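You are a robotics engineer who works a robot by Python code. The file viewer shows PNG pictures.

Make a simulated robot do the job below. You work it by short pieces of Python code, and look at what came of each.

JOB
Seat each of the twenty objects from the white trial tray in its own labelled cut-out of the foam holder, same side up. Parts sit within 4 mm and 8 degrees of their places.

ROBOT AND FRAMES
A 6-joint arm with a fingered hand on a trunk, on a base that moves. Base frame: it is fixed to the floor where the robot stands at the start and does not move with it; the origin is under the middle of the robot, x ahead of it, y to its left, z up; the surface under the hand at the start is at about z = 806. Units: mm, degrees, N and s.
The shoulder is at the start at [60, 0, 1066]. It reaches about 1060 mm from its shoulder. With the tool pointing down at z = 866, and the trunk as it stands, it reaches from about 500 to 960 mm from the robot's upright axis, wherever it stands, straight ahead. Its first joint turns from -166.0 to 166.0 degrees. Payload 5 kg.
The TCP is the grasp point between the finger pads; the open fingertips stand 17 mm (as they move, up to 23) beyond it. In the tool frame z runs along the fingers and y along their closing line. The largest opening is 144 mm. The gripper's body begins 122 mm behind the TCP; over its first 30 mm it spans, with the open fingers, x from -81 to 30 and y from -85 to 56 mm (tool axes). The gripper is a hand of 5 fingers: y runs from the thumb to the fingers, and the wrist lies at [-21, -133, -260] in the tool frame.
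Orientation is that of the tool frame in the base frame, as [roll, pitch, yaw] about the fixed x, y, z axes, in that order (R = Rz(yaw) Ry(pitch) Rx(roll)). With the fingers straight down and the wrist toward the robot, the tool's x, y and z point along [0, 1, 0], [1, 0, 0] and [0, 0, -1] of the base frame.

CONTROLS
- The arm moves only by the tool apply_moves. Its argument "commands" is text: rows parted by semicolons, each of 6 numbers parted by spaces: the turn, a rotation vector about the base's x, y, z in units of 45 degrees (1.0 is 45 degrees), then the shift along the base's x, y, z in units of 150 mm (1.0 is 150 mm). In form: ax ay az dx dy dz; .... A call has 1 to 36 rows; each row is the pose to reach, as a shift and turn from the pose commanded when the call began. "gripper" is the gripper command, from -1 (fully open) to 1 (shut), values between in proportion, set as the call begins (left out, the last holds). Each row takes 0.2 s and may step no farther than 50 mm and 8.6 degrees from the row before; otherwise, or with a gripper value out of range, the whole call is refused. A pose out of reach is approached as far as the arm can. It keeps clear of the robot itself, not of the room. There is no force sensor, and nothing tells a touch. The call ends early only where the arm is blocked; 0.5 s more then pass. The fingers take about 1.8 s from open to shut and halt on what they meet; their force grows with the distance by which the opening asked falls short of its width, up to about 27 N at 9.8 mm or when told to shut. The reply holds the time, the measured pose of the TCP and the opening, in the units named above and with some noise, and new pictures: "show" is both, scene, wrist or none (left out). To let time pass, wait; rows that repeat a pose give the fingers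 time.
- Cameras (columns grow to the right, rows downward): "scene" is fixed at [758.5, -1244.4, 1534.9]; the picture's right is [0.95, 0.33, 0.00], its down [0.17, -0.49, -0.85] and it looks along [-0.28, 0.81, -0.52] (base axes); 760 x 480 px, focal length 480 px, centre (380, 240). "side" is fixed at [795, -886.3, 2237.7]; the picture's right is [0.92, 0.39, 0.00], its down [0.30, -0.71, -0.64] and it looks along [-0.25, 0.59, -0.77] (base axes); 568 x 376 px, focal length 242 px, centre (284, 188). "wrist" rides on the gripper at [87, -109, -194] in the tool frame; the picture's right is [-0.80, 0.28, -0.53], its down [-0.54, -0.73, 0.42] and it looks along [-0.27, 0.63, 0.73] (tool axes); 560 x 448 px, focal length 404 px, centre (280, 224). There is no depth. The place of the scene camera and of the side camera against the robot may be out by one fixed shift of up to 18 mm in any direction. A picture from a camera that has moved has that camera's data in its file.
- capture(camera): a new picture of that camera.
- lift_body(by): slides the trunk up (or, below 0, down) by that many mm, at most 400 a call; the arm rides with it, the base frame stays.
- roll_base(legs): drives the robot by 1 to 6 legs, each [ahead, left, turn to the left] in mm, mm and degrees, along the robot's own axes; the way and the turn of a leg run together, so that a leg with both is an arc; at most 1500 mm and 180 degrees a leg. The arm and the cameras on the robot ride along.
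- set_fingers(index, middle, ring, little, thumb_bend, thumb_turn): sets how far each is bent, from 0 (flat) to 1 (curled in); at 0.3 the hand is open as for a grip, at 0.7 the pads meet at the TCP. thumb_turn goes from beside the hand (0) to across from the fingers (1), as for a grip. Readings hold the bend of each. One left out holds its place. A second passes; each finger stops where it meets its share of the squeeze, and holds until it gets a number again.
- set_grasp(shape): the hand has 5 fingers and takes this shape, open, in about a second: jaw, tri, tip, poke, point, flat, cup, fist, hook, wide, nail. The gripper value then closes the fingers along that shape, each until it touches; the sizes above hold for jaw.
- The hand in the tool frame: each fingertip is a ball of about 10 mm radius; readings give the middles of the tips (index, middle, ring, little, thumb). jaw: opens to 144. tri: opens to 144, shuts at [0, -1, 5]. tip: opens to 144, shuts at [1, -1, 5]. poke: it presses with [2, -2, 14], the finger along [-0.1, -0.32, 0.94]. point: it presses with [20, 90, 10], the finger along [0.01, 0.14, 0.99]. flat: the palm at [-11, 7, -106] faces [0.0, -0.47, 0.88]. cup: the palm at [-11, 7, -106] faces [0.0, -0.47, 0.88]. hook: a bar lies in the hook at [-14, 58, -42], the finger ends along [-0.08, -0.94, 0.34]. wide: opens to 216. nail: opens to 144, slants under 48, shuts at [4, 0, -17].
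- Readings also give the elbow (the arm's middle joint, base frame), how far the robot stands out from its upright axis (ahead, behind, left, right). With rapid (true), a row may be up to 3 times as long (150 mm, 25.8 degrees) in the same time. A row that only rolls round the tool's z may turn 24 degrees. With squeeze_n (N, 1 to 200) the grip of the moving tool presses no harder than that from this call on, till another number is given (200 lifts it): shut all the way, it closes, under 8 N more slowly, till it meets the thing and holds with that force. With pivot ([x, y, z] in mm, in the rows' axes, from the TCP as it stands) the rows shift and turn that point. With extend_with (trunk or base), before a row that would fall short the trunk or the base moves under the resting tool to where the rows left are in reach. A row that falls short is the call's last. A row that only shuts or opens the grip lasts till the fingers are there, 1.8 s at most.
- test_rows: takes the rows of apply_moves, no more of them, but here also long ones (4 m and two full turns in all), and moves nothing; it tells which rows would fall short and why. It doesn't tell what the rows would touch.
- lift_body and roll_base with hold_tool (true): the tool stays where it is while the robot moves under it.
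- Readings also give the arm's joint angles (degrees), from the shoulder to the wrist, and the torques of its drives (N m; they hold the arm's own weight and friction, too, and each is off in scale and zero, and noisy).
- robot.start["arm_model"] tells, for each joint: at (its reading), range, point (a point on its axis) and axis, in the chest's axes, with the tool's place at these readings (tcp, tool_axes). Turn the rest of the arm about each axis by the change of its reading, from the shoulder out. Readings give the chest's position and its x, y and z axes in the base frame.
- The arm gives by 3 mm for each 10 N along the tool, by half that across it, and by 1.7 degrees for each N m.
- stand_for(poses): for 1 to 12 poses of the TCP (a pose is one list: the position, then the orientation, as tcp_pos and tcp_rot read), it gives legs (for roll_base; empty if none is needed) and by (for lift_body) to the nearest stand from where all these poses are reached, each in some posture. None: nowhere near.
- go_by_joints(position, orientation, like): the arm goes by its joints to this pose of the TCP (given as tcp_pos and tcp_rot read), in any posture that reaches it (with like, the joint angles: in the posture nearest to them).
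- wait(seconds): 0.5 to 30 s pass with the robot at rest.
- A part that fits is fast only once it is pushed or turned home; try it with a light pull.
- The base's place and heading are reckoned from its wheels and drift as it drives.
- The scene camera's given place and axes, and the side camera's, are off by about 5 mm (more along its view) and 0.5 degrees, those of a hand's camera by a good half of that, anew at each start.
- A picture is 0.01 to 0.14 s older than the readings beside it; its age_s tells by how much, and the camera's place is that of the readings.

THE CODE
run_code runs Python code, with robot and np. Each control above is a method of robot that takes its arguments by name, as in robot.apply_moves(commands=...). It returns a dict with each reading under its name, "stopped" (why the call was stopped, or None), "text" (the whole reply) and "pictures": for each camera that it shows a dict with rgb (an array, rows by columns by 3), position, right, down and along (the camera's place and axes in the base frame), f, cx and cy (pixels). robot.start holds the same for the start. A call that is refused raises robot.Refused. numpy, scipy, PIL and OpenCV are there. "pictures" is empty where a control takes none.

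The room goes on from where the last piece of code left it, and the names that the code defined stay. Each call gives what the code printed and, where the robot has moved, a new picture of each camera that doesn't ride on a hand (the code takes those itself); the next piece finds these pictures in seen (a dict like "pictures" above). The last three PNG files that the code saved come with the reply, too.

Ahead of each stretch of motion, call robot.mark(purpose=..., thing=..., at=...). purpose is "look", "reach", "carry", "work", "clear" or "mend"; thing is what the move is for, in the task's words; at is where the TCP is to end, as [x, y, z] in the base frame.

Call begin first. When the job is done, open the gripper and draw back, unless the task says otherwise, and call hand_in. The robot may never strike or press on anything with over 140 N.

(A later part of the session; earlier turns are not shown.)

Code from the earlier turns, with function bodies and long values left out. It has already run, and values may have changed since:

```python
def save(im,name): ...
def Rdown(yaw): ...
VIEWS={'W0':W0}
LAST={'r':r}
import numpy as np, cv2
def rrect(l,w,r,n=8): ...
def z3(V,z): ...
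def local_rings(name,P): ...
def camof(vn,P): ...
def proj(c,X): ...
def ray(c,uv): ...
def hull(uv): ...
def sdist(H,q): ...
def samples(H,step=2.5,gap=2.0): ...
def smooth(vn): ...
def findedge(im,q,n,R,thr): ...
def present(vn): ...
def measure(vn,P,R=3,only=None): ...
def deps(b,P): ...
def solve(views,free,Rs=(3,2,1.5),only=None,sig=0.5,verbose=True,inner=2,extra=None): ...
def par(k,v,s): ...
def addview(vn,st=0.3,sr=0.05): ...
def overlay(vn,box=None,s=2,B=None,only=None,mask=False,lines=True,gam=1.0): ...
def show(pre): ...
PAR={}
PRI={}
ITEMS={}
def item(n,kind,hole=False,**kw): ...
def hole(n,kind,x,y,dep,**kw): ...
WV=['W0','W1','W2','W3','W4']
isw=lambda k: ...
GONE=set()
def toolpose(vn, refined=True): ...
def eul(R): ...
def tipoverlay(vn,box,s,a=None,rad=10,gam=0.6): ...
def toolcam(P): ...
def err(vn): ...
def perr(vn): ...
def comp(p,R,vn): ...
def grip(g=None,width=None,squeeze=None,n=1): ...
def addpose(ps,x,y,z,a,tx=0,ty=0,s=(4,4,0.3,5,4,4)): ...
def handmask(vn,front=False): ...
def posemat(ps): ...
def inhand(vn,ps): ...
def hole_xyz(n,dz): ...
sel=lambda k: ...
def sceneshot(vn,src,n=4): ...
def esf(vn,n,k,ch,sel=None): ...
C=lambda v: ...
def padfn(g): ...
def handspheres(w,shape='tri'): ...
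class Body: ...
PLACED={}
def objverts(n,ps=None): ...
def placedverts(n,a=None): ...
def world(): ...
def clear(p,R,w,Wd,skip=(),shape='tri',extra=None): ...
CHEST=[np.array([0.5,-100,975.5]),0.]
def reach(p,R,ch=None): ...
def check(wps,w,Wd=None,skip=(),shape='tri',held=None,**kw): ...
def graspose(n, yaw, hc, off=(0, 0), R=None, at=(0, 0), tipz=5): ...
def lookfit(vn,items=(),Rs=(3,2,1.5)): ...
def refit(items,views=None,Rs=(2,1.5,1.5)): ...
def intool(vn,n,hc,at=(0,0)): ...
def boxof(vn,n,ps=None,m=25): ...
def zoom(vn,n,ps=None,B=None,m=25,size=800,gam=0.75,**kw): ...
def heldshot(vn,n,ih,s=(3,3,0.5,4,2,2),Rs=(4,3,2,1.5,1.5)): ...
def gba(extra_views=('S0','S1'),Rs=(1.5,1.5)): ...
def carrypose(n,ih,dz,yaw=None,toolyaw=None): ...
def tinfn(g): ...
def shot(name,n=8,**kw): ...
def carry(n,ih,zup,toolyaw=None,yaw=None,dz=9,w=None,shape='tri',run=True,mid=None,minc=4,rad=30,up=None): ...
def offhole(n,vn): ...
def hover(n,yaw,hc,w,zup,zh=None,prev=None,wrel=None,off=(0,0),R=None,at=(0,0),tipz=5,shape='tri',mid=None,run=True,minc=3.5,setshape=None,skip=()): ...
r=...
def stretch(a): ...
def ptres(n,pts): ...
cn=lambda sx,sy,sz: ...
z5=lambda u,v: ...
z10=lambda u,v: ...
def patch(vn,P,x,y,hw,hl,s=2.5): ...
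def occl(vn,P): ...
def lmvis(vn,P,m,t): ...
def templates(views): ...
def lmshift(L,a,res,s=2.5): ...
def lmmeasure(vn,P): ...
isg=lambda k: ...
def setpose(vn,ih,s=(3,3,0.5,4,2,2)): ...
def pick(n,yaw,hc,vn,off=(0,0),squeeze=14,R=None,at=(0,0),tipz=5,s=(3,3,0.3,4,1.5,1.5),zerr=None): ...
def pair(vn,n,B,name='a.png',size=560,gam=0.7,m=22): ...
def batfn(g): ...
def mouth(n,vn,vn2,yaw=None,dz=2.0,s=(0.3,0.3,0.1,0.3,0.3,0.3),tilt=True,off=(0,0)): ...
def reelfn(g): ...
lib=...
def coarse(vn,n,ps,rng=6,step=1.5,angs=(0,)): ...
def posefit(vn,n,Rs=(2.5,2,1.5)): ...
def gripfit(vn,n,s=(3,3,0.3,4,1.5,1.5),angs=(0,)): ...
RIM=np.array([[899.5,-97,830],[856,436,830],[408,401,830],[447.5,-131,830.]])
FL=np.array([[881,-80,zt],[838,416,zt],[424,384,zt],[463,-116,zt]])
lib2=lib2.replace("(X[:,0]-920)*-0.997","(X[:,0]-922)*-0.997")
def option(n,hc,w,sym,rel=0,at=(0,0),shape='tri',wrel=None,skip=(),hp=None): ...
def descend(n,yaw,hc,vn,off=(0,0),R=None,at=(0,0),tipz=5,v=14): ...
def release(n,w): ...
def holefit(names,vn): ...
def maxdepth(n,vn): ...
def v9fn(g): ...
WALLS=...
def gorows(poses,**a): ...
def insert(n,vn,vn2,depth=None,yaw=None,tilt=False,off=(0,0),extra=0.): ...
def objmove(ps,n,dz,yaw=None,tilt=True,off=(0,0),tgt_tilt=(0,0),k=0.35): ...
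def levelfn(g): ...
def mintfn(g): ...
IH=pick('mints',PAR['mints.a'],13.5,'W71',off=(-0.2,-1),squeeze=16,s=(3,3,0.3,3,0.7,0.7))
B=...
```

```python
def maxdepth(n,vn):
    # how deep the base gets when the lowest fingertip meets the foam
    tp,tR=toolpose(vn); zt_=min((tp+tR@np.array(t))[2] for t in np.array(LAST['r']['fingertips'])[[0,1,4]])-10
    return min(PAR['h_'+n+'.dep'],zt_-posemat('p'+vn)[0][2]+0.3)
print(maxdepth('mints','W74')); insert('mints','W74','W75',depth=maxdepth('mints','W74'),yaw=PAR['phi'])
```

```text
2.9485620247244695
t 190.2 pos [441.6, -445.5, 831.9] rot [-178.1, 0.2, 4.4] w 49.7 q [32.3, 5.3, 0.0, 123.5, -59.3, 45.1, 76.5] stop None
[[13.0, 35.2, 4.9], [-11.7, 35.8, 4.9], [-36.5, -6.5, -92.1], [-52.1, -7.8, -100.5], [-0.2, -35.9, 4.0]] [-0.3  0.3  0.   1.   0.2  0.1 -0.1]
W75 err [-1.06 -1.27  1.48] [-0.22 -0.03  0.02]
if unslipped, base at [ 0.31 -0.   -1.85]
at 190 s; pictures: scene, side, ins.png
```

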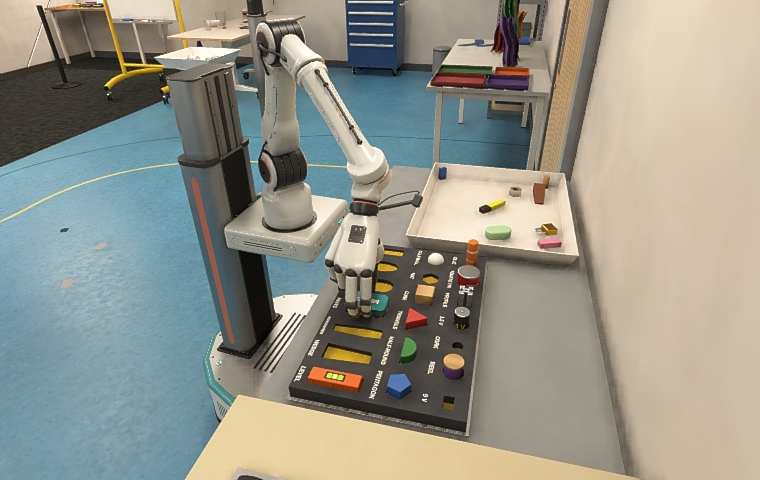

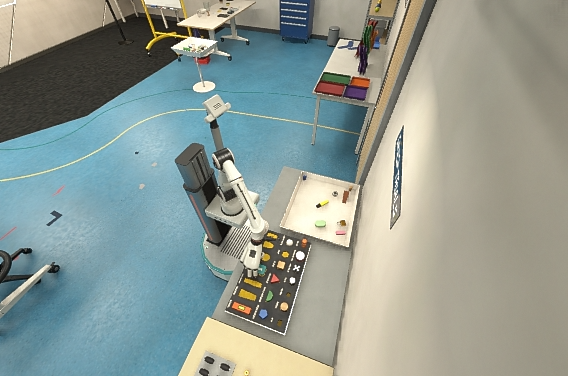

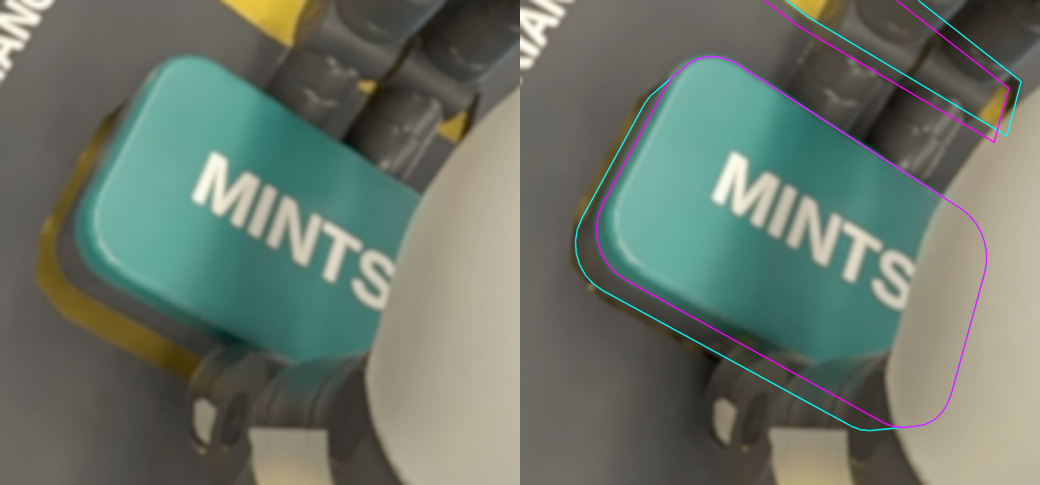

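```python
def scenecheck(n,size=480):
    vn='SR'+n; sceneshot(vn,None); VIEWS[vn]['posed']=[(n,'p9'+n)]; c=proj(C(vn),hole_xyz(n,8)); bb=(c[0]-36,c[1]-26,c[0]+36,c[1]+22)
    save(overlay(vn,bb,size/72,only=[n],gam=0.8),'sc.png')
release('mints',66); scenecheck('mints')
```

```text
t 191.7 pos [442.6, -445.8, 834.2] rot [-178.2, 0.1, 4.4] w 69.3 q [32.2, 5.3, 0.0, 123.5, -59.5, 45.0, 76.7] stop None
[[11.7, 45.8, 5.9], [-11.9, 45.3, 5.2], [-34.8, -9.7, -79.1], [-52.6, -11.8, -88.9], [-0.6, -44.6, 4.0]] [0.5, 0.51, 0.95, 0.97, 0.51, 1.0]
at 192 s; pictures: scene, side, rel.png, sc.png
```

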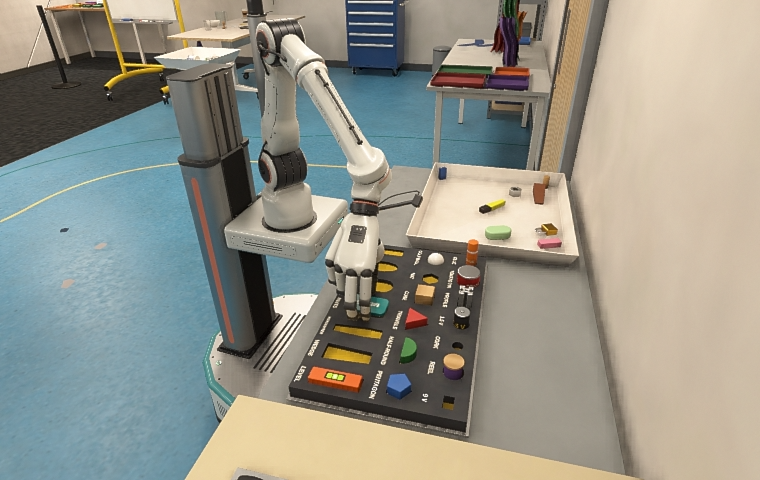

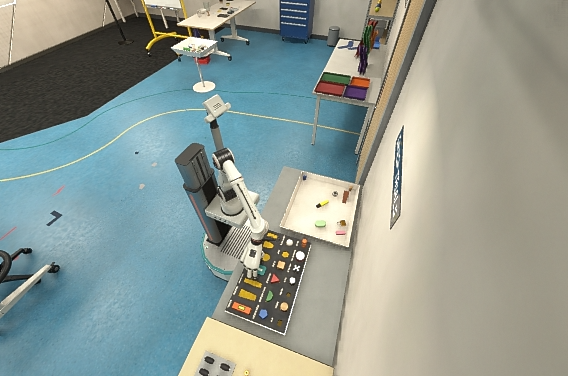

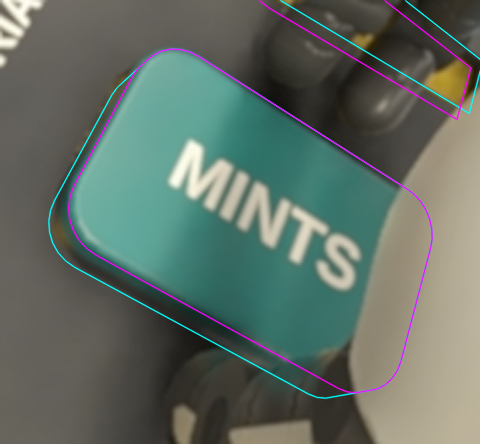

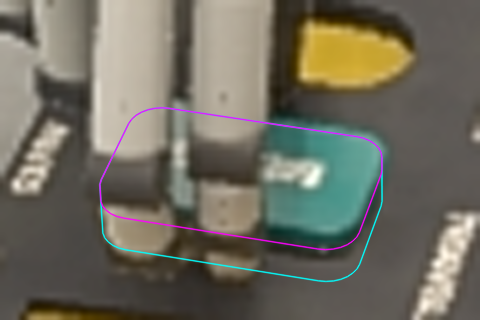

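```python
_hv=hover
if hover('soap',PAR['soap.a'],16,60,(885,885),zh=846,off=(0,-1),skip=('mints',),mid=[([530,-170,897],Rdown(14),80)]):
    B=lookfit('W76'); B=refit(['soap','eraser','padlock']); intool('W76','soap',16)
    IH=pick('soap',PAR['soap.a'],16,'W76',off=(-0.2,-1),squeeze=16,s=(3,3,0.3,3,0.3,0.3))
```

```text
clearance (26.3, 'soap', 'fing', [687.0, 11.0, 846.0]) unreach []
at grasp (48.5, 'wall3', 'fing') True [-22.  33.   0.  89. -63.  75.  88.] target [685.5  10.3 807.9]
t 196.0 pos [685.4, 8.9, 846.8] rot [179.9, -0.1, 23.9] w 59.2 q [-22.1, 30.0, 0.0, 87.4, -63.4, 79.5, 83.5] stop None
[[11.6, 40.0, 6.7], [-12.5, 40.2, 5.2], [-34.2, -10.0, -78.4], [-51.9, -12.0, -87.1], [-0.5, -40.8, 4.1]]
{} W76:259/0.25
W76 err [-1.36 -0.94  1.14] [-0.12  0.04 -0.03]
soap. x=685.18(0.02) y=11.29(0.02) a=24.00(0.07) l=76.49(0.09) w=44.83(0.06) r=21.87(0.11) h=23.70(0.06) b=2.98(0.09)
eraser. x=830.28(0.05) y=1.38(0.03) a=25.21(0.08) l=61.54(0.08) w=23.63(0.05) h=15.79(0.04)
padlock. x=814.42(0.08) y=73.29(0.06) a=210.67(0.17) l=32.94(0.17) w=38.87(0.07) h=18.04(0.06)
soap in tool [ 0.4 -1.6 44.3]
t 197.3 pos [686.2, 10.7, 807.8] rot [179.9, 0.0, 23.9] w 59.2 q [-22.1, 32.8, 0.0, 89.0, -63.3, 75.5, 88.1] stop None
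{} W77:278/0.23
W77 err [-1.78 -1.13  0.53] [-0.22 -0.01 -0.01]
soap in tool [ 0.5 -1.3  4.8]
t 198.8 pos [686.1, 11.1, 807.6] rot [179.9, 0.0, 23.9] w 38.2 q [-22.2, 32.9, 0.0, 88.9, -63.3, 75.5, 88.1] stop None
[[13.3, 27.9, 7.0], [-12.9, 28.3, 5.5], [-34.6, -10.8, -85.2], [-51.0, -10.4, -93.9], [0.3, -31.8, 4.0]] [0.6, 0.6, 0.98, 0.99, 0.59, 1.0]
W78 err [-1.66 -1.    0.27] [-0.2  -0.07 -0.04]
coarse [1182.7    0.     0.     0. ]
{} W78:76/0.31
pW78. x=684.79(0.10) y=11.43(0.21) z=786.63(0.28) a=24.00(0.38) tx=0.02(0.30) ty=0.13(0.28)
soap. x=685.18(0.02) y=11.29(0.02) a=24.00(0.07) l=76.49(0.09) w=44.83(0.06) r=21.87(0.11) h=23.70(0.06) b=2.98(0.09)
in hand [ 0.05 -1.6  20.76]
at 199 s; pictures: scene, side, grip.png
```

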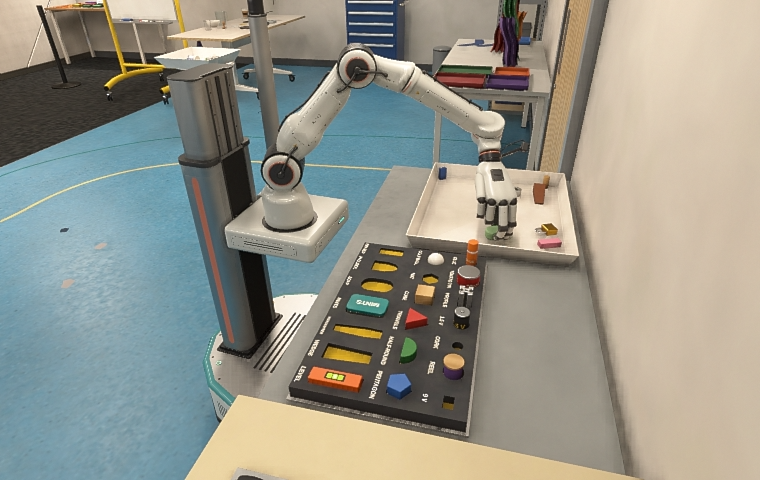

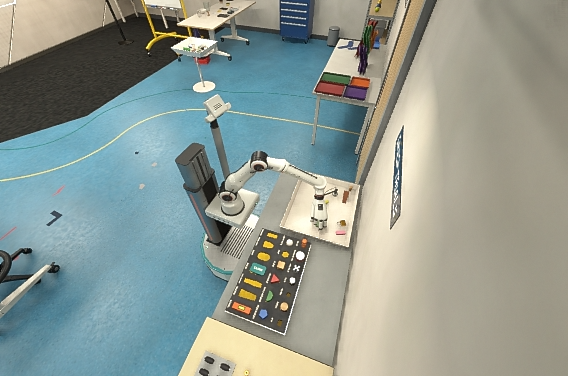

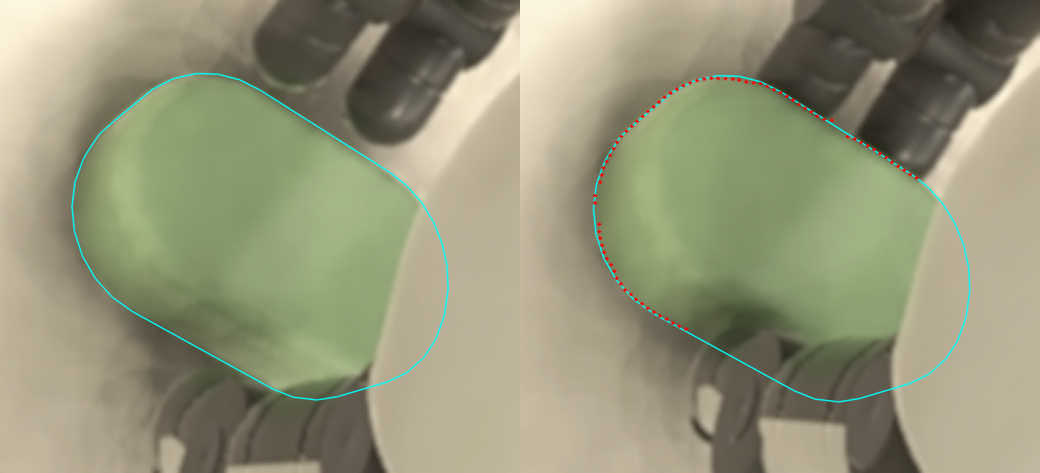

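```python
if carry('soap',IH,(885,875),yaw=PAR['phi'],dz=7,w=44,mid=[([530,-150,893],Rdown(14),80)]):
    B=heldshot('W79','soap',IH,s=(2,2,0.3,3,0.7,0.7)); templates(['W79']); holefit(['h_soap','h_padlock','h_hl'],'W79'); pair('W79','soap',B)
```

```text
clearance (19.5, 'mints', 'fing', [439.0, -359.0, 843.0]) unreach []
tool [ 439. -359.  843.] [ 1.7971e+02 -9.0000e-02  4.2300e+00]
t 203.0 pos [437.2, -358.7, 844.1] rot [179.6, -0.2, 4.1] w 37.8 q [20.0, -2.6, 0.0, 131.4, -64.4, 53.6, 86.1] stop None
[[11.9, 29.1, 6.2], [-12.5, 28.9, 5.2], [-36.4, -6.7, -91.9], [-52.3, -7.8, -99.8], [0.3, -31.8, 4.0]]
{'W79': (12, 0.17)} W79:399/0.21
W79 err [-0.8  -1.84  0.34] [-0.21 -0.01 -0.1 ]
pW79. x=437.97(0.14) y=-358.83(0.21) z=822.84(0.26) a=4.53(0.45) tx=-0.18(0.64) ty=-0.24(0.52)
moved in hand [ 0.15  0.01 -0.24  0.35  0.02 -0.24] off hole [ 0.68 -1.49  7.22]
h_soap. x=437.17(0.22) y=-357.40(0.04) dep=10.89(0.11) l=79.52(0.50) w=48.85(0.07) r=24.20(0.21)
h_padlock. x=430.67(0.07) y=-276.82(0.05) dep=8.02(0.30) l=65.79(0.14) w=43.19(0.11) x2=3.18(0.51) x1=24.54(0.44) w1=30.74(0.49) w2=13.63(0.72)
h_hl. x=449.99(1.75) y=-524.46(0.14) dep=5.90(0.09) l=105.95(3.51) xm=17.46(1.89) w=20.71(0.91) wm=29.91(0.14) w2=24.57(0.18)
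W79 err [-0.82 -1.86  0.23] [-0.23 -0.02 -0.09]
off hole [ 0.79 -1.47  7.11] yaw 0.25
at 203 s; pictures: scene, side, a.png
```

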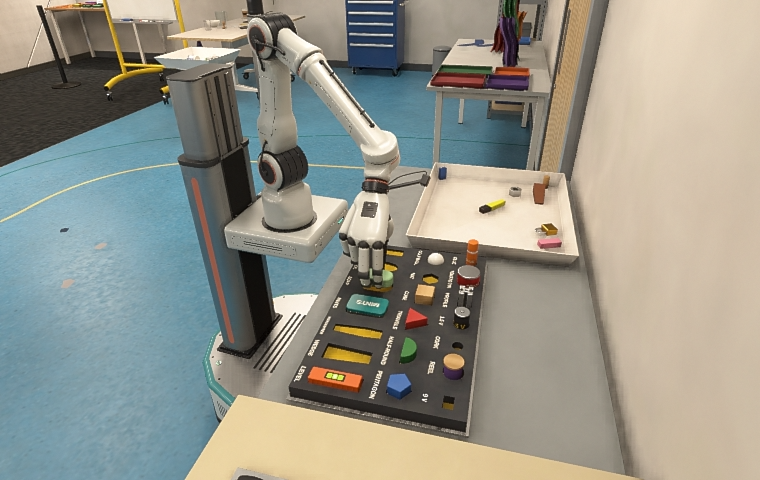

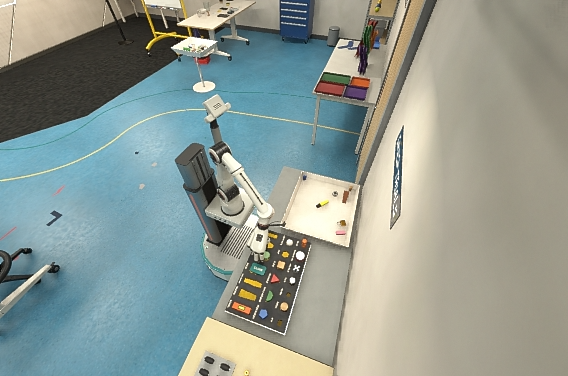

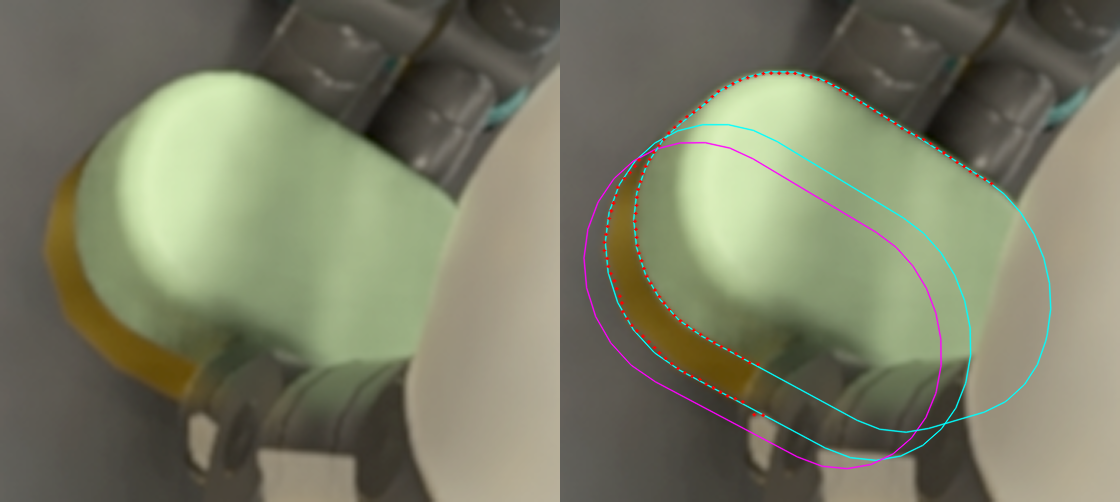

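```python
d=maxdepth('soap','W79'); print(d); insert('soap','W79','W80',depth=d)
o=offhole('soap','W80')
if np.linalg.norm(o[:2])<1.6 and o[2]<-2: release('soap',54); scenecheck('soap')
```

```text
5.263483148817204
t 204.2 pos [436.6, -358.7, 832.4] rot [179.7, -0.3, 4.2] w 37.7 q [20.0, -1.5, 0.0, 132.2, -65.3, 52.2, 88.6] stop None
[[11.9, 29.1, 6.2], [-12.8, 29.6, 6.7], [-36.4, -6.7, -91.9], [-52.3, -7.8, -99.8], [0.3, -31.8, 4.0]] [-0.6  0.2  0.   1.3  0.3 -0.6  0. ]
W80 err [-0.58 -1.56  2.08] [-0.16 -0.1  -0.15]
if unslipped, base at [ 0.41 -0.22 -3.33]
t 205.7 pos [437.3, -358.5, 831.8] rot [179.6, -0.2, 4.3] w 53.7 q [19.9, -1.4, 0.0, 132.2, -65.4, 52.1, 88.7] stop None
[[12.5, 36.7, 5.5], [-12.3, 38.2, 5.7], [-35.0, -10.6, -80.7], [-52.1, -12.1, -89.1], [-0.3, -40.7, 4.3]] [0.55, 0.55, 0.96, 0.97, 0.55, 1.0]
at 206 s; pictures: scene, side, ins.png, rel.png, sc.png
```

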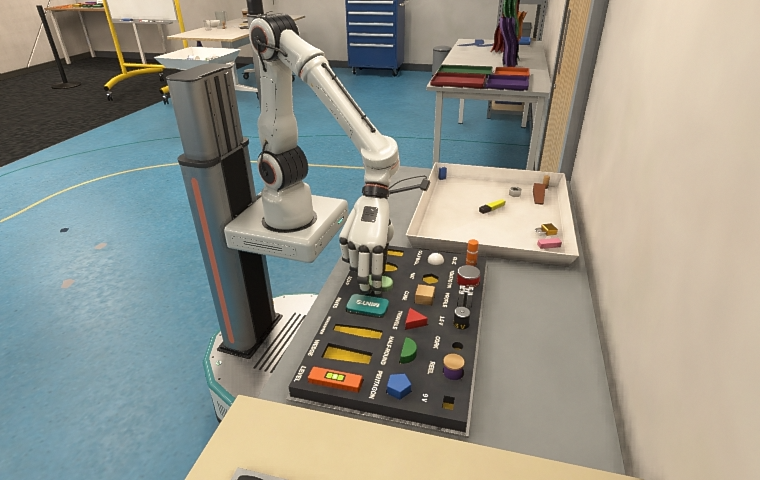

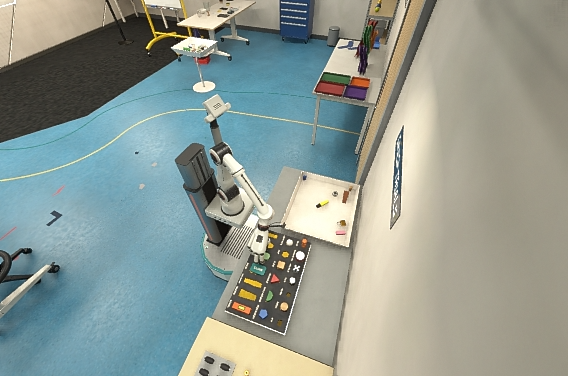

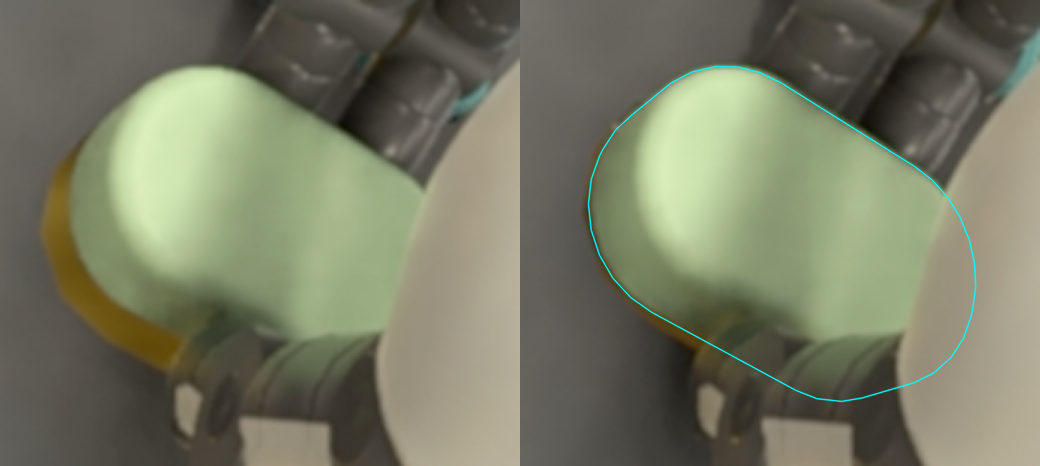

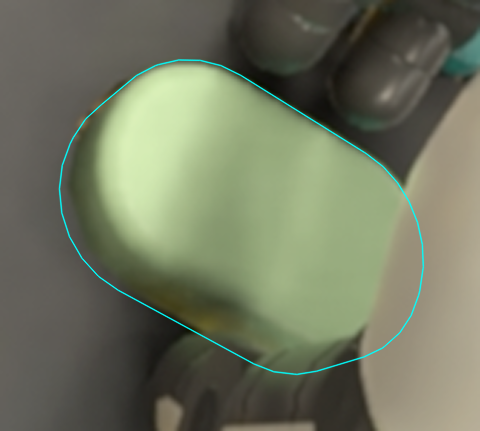

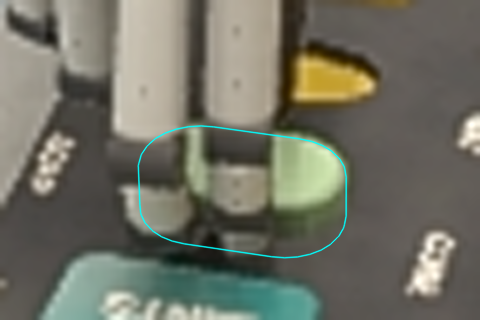

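```python
lib2=lib2.replace("seg((87,-109,-194),(40,-120,-230),35,35,'cam',2)","seg((87,-109,-194),(40,-120,-230),28,28,'cam',2)")
_keep=(PLACED,RIM,FL,WALLS,CHEST); exec(lib2); PLACED,RIM,FL,WALLS,CHEST=_keep
if hover('eraser',PAR['eraser.a'],12,38,(885,880),zh=845,off=(0,-1),skip=('soap',),mid=[([560,-140,895],Rdown(14),100)]):
    B=lookfit('W81'); B=refit(['eraser','padlock']); intool('W81','eraser',12)
    save(overlay('W81',B=B,s=1.6),'a.png')
```

```text
clearance (11.1, 'room', 'cam', [832.0, 1.0, 858.0]) unreach []
at grasp (12.4, 'room', 'cam') True [-17.  58.   0.  47. -64.  87.  67.] target [8.307e+02 5.000e-01 8.039e+02]
t 210.1 pos [830.8, 2.2, 847.8] rot [179.8, -0.2, 25.0] w 39.0 q [-17.1, 55.5, 0.0, 45.0, -65.0, 91.4, 63.1] stop None
[[12.9, 29.4, 5.5], [-11.3, 28.8, 4.9], [-35.2, -9.4, -78.3], [-50.5, -12.6, -88.0], [0.3, -31.1, 4.3]]
{} W81:141/0.44
W81 err [2.08 0.73 1.15] [-0.05 -0.3  -0.17]
eraser. x=830.34(0.03) y=1.41(0.02) a=25.23(0.06) l=61.64(0.06) w=23.65(0.04) h=15.75(0.04)
padlock. x=814.29(0.07) y=73.20(0.05) a=210.69(0.15) l=32.82(0.11) w=38.88(0.06) h=18.13(0.06)
eraser in tool [-3.7 -1.6 47.3]
at 210 s; pictures: scene, side, a.png
```

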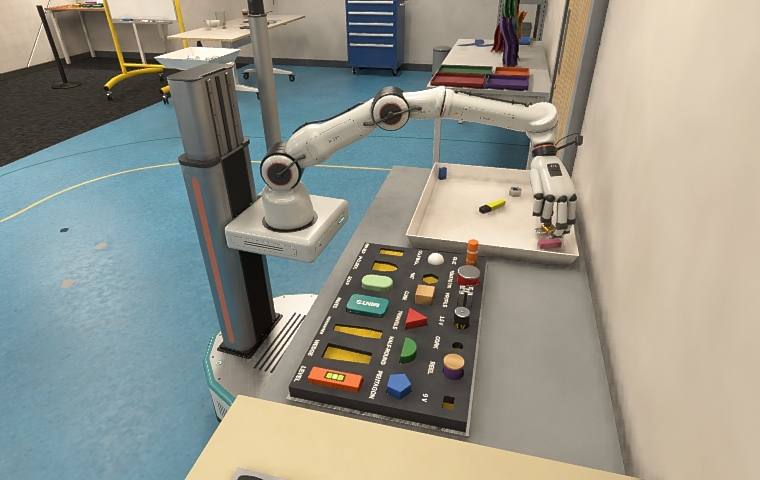

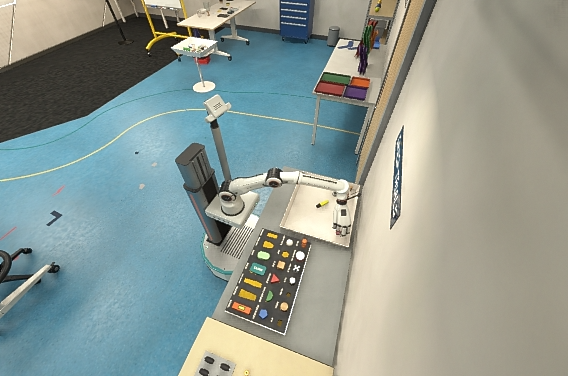

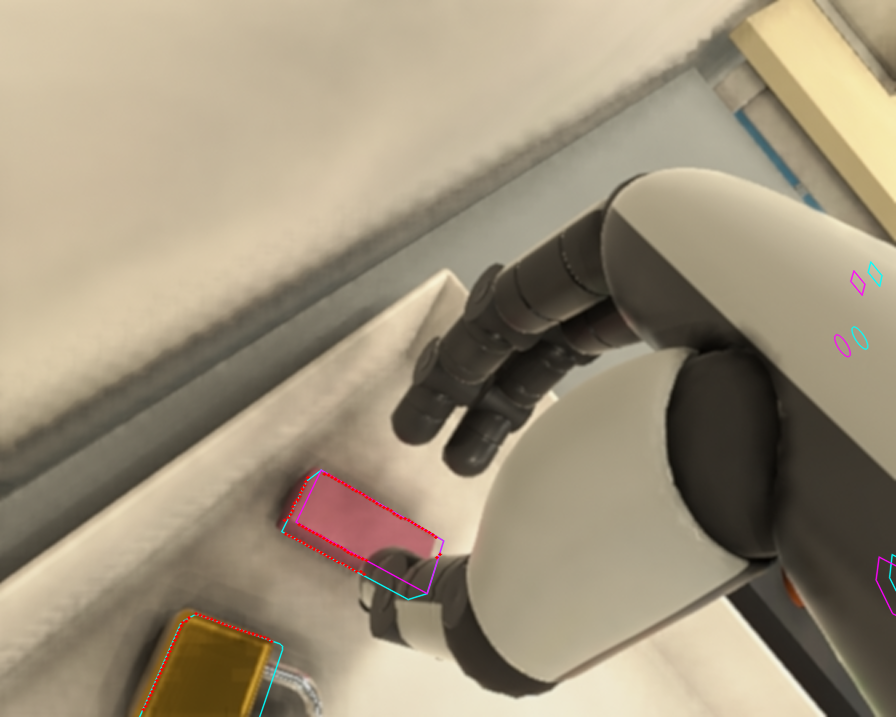

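```python
ITEMS['eraser']['vec']=[1.3,-1.1,-0.1]; ITEMS['padlock']['vec']=[0.8,0.2,-1.1]
addview('W81',0.5,0.06); VIEWS['W81']['skip']={n for n in ITEMS if n.startswith('h_')}
a=overlay('W81',(70,270,300,448),2.6)
B=solve(['W81'],lambda k:k.startswith('W81:'),Rs=(4,3,2,1.5),inner=1); perr('W81'); show('W81:'); intool('W81','eraser',12)
save(np.hstack([a,overlay('W81',(70,270,300,448),2.6,B=B)]),'a.png')
```

```text
{} W81:136/0.30
W81 err [0.58 0.08 1.23] [-0.07 -0.21 -0.12]
W81: t0=-0.85(0.24) r0=-0.08(0.05) t1=-0.85(0.24) r1=0.07(0.05) t2=0.98(0.34) r2=0.03(0.06)
eraser in tool [-1.9 -1.6 47.3]
at 210 s; pictures: a.png
```

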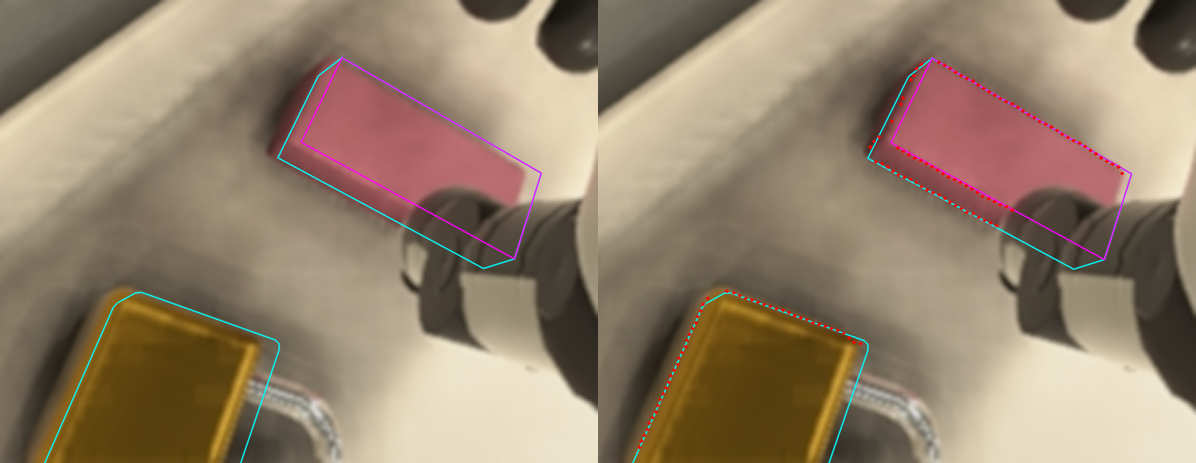

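```python
lib=lib.replace("ps=(g('x'),g('y'),P['zt'],P.get(name+'.a',0))","ps=(g('x'),g('y'),P['zt']+P.get(name+'.dz',0),P.get(name+'.a',0))").replace("k[len(n)+1:] in('x','y','a')","k[len(n)+1:] in('x','y','a','dz')")
open('lib.py','w').write(lib); exec(lib)
addview('W81',0.5,0.06)
for n in['eraser','padlock']:
    par(n+'.dz',0,4); PAR[n+'.dz']=-2.5; PAR[n+'.x']+=3
B=solve(WV+['S1'],lambda k:k.split('.')[0] in('eraser','padlock') or k.startswith('W81:'),only=['eraser','padlock'],Rs=(3,2.5,2,1.5,1.5),inner=1,verbose=False); show('eraser.');show('padlock.');show('W81:')
for n in['eraser','padlock']:
    print(n,[(b['v'],round(float(np.median(np.abs(b['res']))),2)) for b in B if b['n']==n and b['k']=='sil'])
save(overlay('W81',(70,270,300,448),3,B=B),'a.png'); intool('W81','eraser',12)
print(r['chest axes'] if 0 else LAST['r']['chest axes'],LAST['r']['chest position'])
```

```text
eraser. x=830.53(0.05) y=1.34(0.03) a=25.39(0.07) l=61.51(0.08) w=23.83(0.04) h=14.60(0.06) dz=1.01(0.07)
padlock. x=814.08(0.09) y=72.91(0.06) a=210.29(0.18) l=31.31(0.14) w=38.39(0.08) h=17.79(0.13) dz=-0.01(0.12)
W81: t0=-1.22(0.25) r0=-0.11(0.05) t1=-0.89(0.25) r1=0.08(0.05) t2=1.57(0.34) r2=-0.06(0.05)
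eraser [('W0', 0.27), ('W1', 0.17), ('W3', 0.26), ('W5', 0.14), ('W6', 0.3), ('W7', 0.17), ('W8', 0.14), ('W9', 0.11), ('W10', 0.17), ('W18', 0.31), ('W19', 0.34), ('W20', 0.23), ('W24', 0.28), ('W27', 0.22), ('W43', 0.43), ('W44', 1.04), ('W45', 0.34), ('W48', 0.35), ('W49', 0.28), ('W50', 0.24), ('W60', 0.26), ('W61', 0.52), ('W65', 0.19), ('W66', 0.22), ('W67', 0.27), ('W71', 0.26), ('W72', 0.23), ('W73', 0.43), ('W76', 0.18), ('W77', 0.25), ('W78', 0.24), ('W81', 0.25), ('S1', 0.32)]
padlock [('W0', 0.31), ('W1', 0.13), ('W3', 0.23), ('W6', 0.1), ('W7', 0.2), ('W8', 0.39), ('W9', 0.36), ('W11', 0.2), ('W12', 0.29), ('W13', 0.15), ('W14', 0.16), ('W18', 0.15), ('W19', 0.2), ('W20', 0.12), ('W38', 0.56), ('W43', 0.18), ('W44', 0.22), ('W45', 0.16), ('W48', 0.12), ('W49', 0.15), ('W50', 0.14), ('W59', 0.77), ('W61', 0.69), ('W65', 0.21), ('W71', 0.13), ('W76', 0.12), ('W77', 0.18), ('W78', 0.23), ('W81', 0.34), ('S1', 0.19)]
eraser in tool [-1.2 -1.3 48. ]
[[1.0, -0.0011, -0.0018], [0.0011, 1.0, -0.0009], [0.0018, 0.0009, 1.0]] [2.0, -97.8, 976.3]
at 210 s; pictures: a.png
```

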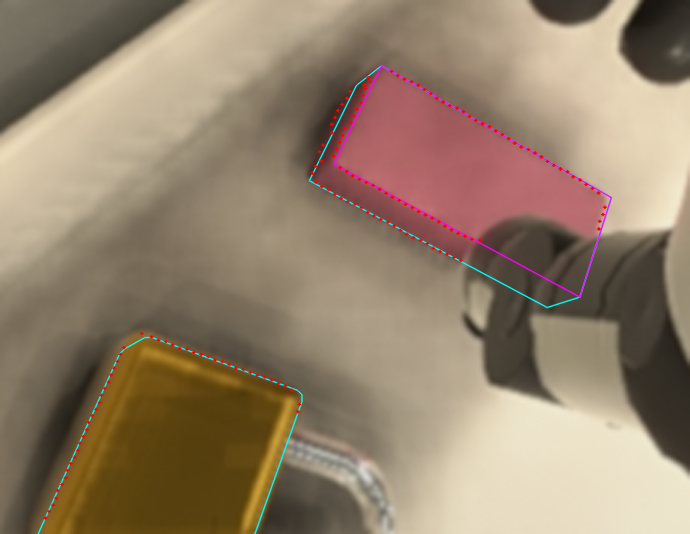

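```python
for n in['eraser','padlock']: PAR.pop(n+'.dz')
VIEWS['W81']['skip']|={'eraser','padlock'}; refit(['eraser','padlock']); VIEWS['W81']['skip']-={'eraser','padlock'}
for i in range(3): PRI['W81:t%d'%i]=(0,2.0); PRI['W81:r%d'%i]=(0,0.1)
PAR['W81:t0']=-2.5
B=solve(['W81'],lambda k:k.startswith('W81:'),Rs=(3,2,1.5),inner=1); perr('W81'); show('W81:'); intool('W81','eraser',12)
def carryover(src,dst):
    for k in('t0','t1','t2','r0','r1','r2'): par(dst+':'+k,0.7*PAR[src+':'+k],1.0 if k[0]=='t' else 0.08)
def lookfit(vn,Rs=(3,2,1.5),src=None):
    p=shot(vn)
    if src: carryover(src,vn)
    B=solve([vn],lambda k:k.startswith(vn+':'),Rs=Rs,inner=1); perr(vn); return B
def gripfit(vn,n,s=(3,3,0.3,4,1.5,1.5),angs=(0,),src=None):
    GONE.add(n); ps='p'+vn; addpose(ps,PAR[n+'.x'],PAR[n+'.y'],PAR['zt'],PAR.get(n+'.a',0),0,0,s)
    p=shot(vn,posed=[(n,ps)],held=n); p['skip']={n}
    if src: carryover(src,vn)
    solve([vn],lambda k:k.startswith(vn+':'),Rs=(3,2,1.5),inner=1,verbose=False); perr(vn)
    coarse(vn,n,ps,4.5,1.5,angs); B=posefit(vn,n); show(n+'.'); return B
def pick(n,yaw,hc,vn,off=(0,0),squeeze=14,R=None,at=(0,0),tipz=5,s=(3,3,0.3,4,1.5,1.5),angs=(0,)):
    k=int(vn[1:]); v1,v2='W%d'%(k+1),'W%d'%(k+2)
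    descend(n,yaw,hc,vn,off,R,at,tipz)
    lookfit(v1,src=vn); intool(v1,n,hc,at)
    if err(v1)[0][2]-err(vn)[0][2]>2.5: print('HELD UP'); save(overlay(v1),'a.png'); return None
    grip(g=1,squeeze=squeeze)
    B=gripfit(v2,n,s,angs,src=v1); ih=inhand(v2,'p'+v2); print('in hand',np.round(ih[0],2))
    b=boxof(v2,n,'p'+v2); sc=520/max(b[2]-b[0],b[3]-b[1])
    save(np.hstack([overlay(v1,b,sc,gam=0.8),overlay(v2,b,sc,B=B,gam=0.8)]),'grip.png'); return ih
IH=pick('eraser',PAR['eraser.a'],11.5,'W81',off=(-0.2,-1),squeeze=12,s=(3,3,0.3,3,0.5,0.5))
```

```text
eraser. x=830.82(0.04) y=1.11(0.03) a=25.28(0.07) l=61.19(0.08) w=23.58(0.04) h=15.28(0.04)
padlock. x=814.22(0.10) y=72.98(0.06) a=210.35(0.20) l=31.55(0.15) w=38.40(0.08) h=17.72(0.07)
{} W81:162/0.44
W81 err [-0.44  0.13  2.97] [-0.03 -0.29 -0.27]
W81: t0=-1.77(0.44) r0=-0.04(0.09) t1=-1.01(0.39) r1=-0.01(0.10) t2=2.85(0.51) r2=-0.12(0.08)
eraser in tool [-0.8 -0.6 49.1]
t 211.2 pos [830.6, -0.0, 802.9] rot [179.8, -0.1, 25.0] w 39.0 q [-17.0, 57.0, 0.0, 48.4, -63.8, 86.4, 68.1] stop None
{} W82:163/0.36
W82 err [-2.5  -1.28  1.42] [-0.07 -0.09 -0.26]
eraser in tool [ 1.7 -1.4  4.9]
t 212.5 pos [830.6, -0.3, 803.0] rot [179.8, -0.2, 25.0] w 21.3 q [-17.0, 57.0, 0.0, 48.4, -63.8, 86.4, 68.1] stop None
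[[12.3, 19.7, 5.9], [-11.9, 19.6, 5.0], [-34.9, -9.6, -81.3], [-50.7, -11.5, -89.9], [0.2, -21.0, 4.4]] [0.65, 0.65, 0.96, 0.97, 0.64, 1.0]
W83 err [-2.21 -1.79  1.6 ] [-0.07 -0.1  -0.26]
coarse [1306.     0.    -1.5    0. ]
{} W83:97/0.26
pW83. x=830.53(0.15) y=-0.51(0.22) z=786.97(0.29) a=25.56(0.32) tx=0.27(0.41) ty=0.06(0.40)
eraser. x=830.82(0.04) y=1.11(0.03) a=25.28(0.07) l=61.19(0.08) w=23.58(0.04) h=15.28(0.04)
in hand [ 0.73 -0.63 16.52]
at 213 s; pictures: scene, side, grip.png
```

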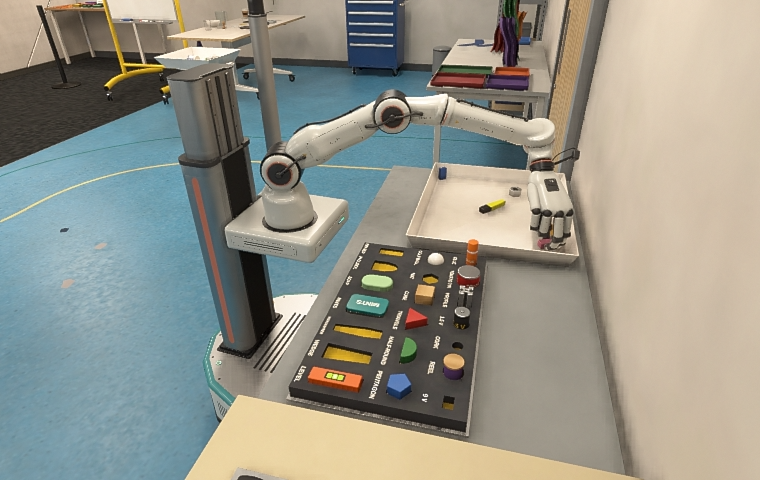

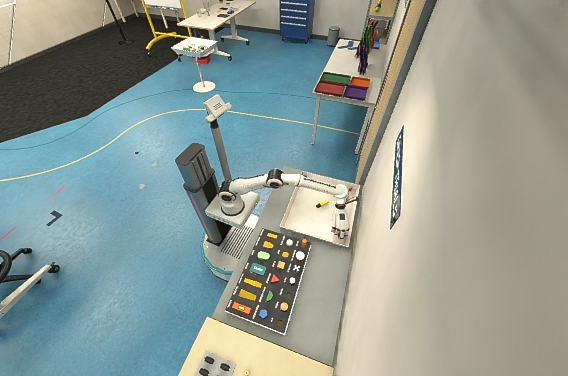

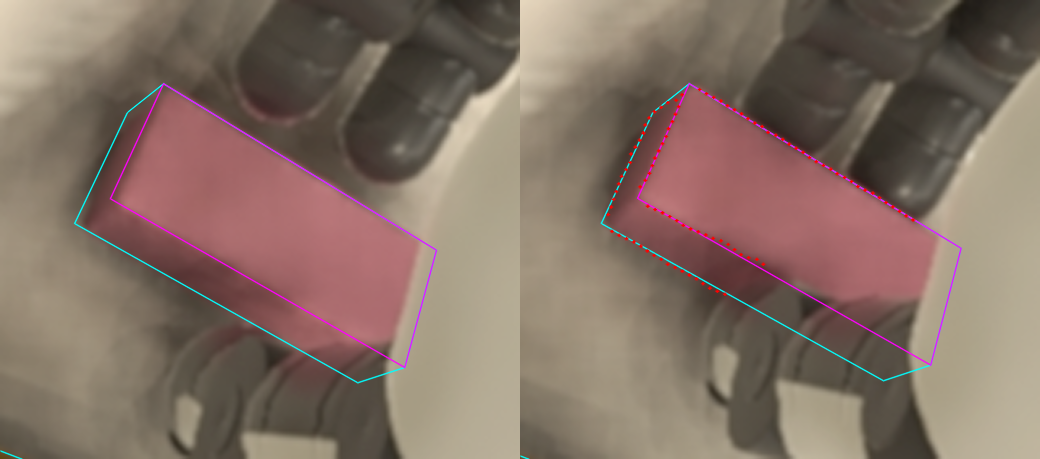

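```python
import inspect
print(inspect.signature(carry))
for k in sorted(PAR):
    if k.startswith('eraser.') or k.startswith('h_eraser.'): print(k, round(PAR[k],2))
print(hole_xyz('eraser',0))
carry('eraser',IH,(885,875),yaw=PAR['phi'],dz=7,w=26,mid=[([560,-130,895],Rdown(14),100)],run=False)
save(overlay('S0') if False else seen['scene']['rgb'],'a.png') if 'scene' in seen else None
```

```text
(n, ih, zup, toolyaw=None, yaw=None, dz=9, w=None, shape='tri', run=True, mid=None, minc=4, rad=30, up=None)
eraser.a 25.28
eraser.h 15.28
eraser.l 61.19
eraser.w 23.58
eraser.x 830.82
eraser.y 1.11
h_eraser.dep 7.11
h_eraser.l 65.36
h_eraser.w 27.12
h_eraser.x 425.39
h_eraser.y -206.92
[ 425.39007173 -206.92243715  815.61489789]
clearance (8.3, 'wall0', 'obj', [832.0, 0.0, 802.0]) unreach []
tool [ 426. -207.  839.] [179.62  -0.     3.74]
at 213 s; pictures: a.png
```

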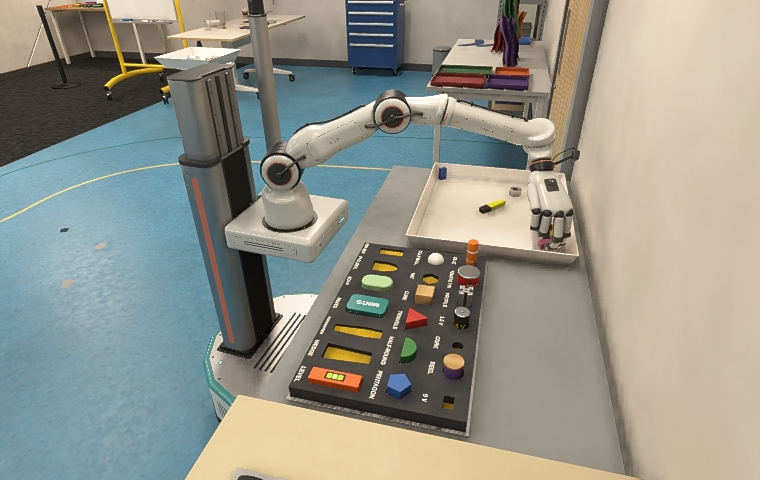

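```python
if carry('eraser',IH,(885,875),yaw=PAR['phi'],dz=7,w=26,mid=[([560,-130,895],Rdown(14),100)]):
    B=heldshot('W84','eraser',IH,s=(2,2,0.3,3,0.7,0.7)); templates(['W84']); holefit(['h_eraser'],'W84'); pair('W84','eraser',B)
    print(inhand('W84','pW84')[0])
```

```text
clearance (8.3, 'wall0', 'obj', [832.0, 0.0, 802.0]) unreach []
tool [ 426. -207.  839.] [179.62  -0.     3.74]
t 216.9 pos [423.5, -209.1, 841.9] rot [179.7, 0.3, 3.7] w 20.6 q [-4.4, -7.1, 0.0, 136.7, -63.9, 70.6, 97.3] stop None
[[11.8, 19.4, 5.4], [-13.6, 18.4, 4.8], [-35.9, -7.2, -93.1], [-52.5, -7.9, -100.1], [0.2, -21.0, 4.4]]
{'W84': (10, 0.2)} W84:465/0.18
W84 err [-0.14 -1.62  1.76] [-0.06  0.45  0.06]
pW84. x=426.29(0.18) y=-208.94(0.23) z=824.21(0.29) a=4.06(0.33) tx=0.38(0.47) ty=0.59(0.43)
moved in hand [-0.14 -0.67  0.05 -0.27  0.46  0.17] off hole [ 0.9  -2.02  8.6 ]
h_eraser. x=425.17(0.09) y=-206.97(0.33) dep=5.49(0.70) l=64.91(0.18) w=27.06(0.65)
W84 err [-0.16 -1.61  1.83] [-0.05  0.45  0.06]
off hole [ 1.1  -1.95  8.67] yaw -0.21
[ 0.55352634  0.03694858 16.67813669]
at 217 s; pictures: scene, side, a.png
```

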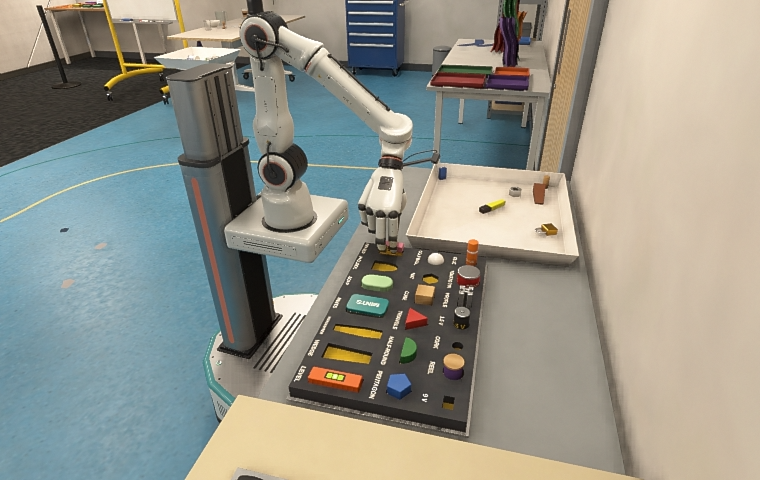

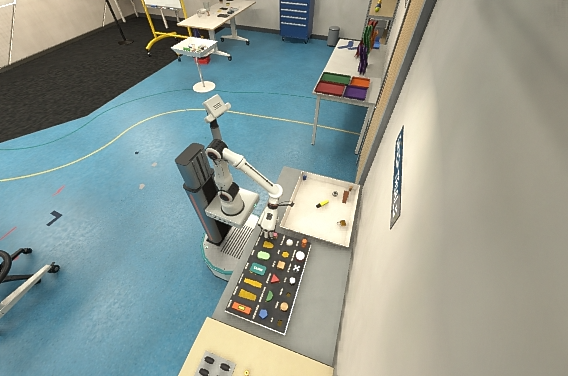

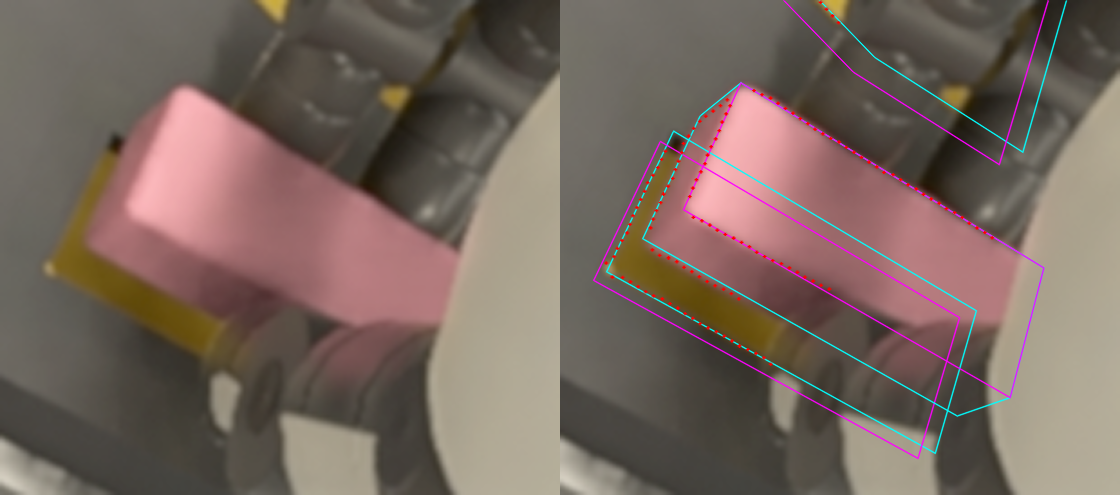

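```python
print(maxdepth('eraser','W84'))
B=mouth('eraser','W84','W85',yaw=PAR['phi'],dz=2.0); holefit(['h_eraser'],'W85'); pair('W85','eraser',B); print(maxdepth('eraser','W85'))
```

```text
1.6226556205642055
t 217.7 pos [424.3, -206.2, 835.4] rot [179.3, -0.4, 3.7] w 20.6 q [-4.9, -6.8, 0.0, 137.6, -64.6, 69.5, 99.7] stop None
{'W85': (13, 0.13)} W85:459/0.19
W85 err [-0.12 -1.41  1.54] [-0.03  0.39 -0.16]
pW85. x=425.58(0.12) y=-207.21(0.11) z=817.98(0.10) a=4.05(0.20) tx=0.05(0.26) ty=-0.01(0.25)
moved in hand [-0.03  0.03  0.   -0.01  0.03  0.06] off hole [ 0.41 -0.23  2.37]
h_eraser. x=425.17(0.07) y=-206.98(0.32) dep=5.46(0.58) l=64.90(0.13) w=27.05(0.65)
W85 err [-0.11 -1.43  1.57] [-0.02  0.39 -0.16]
off hole [ 0.41 -0.24  2.39] yaw -0.23
1.8660915231154604
at 218 s; pictures: scene, side, a.png
```

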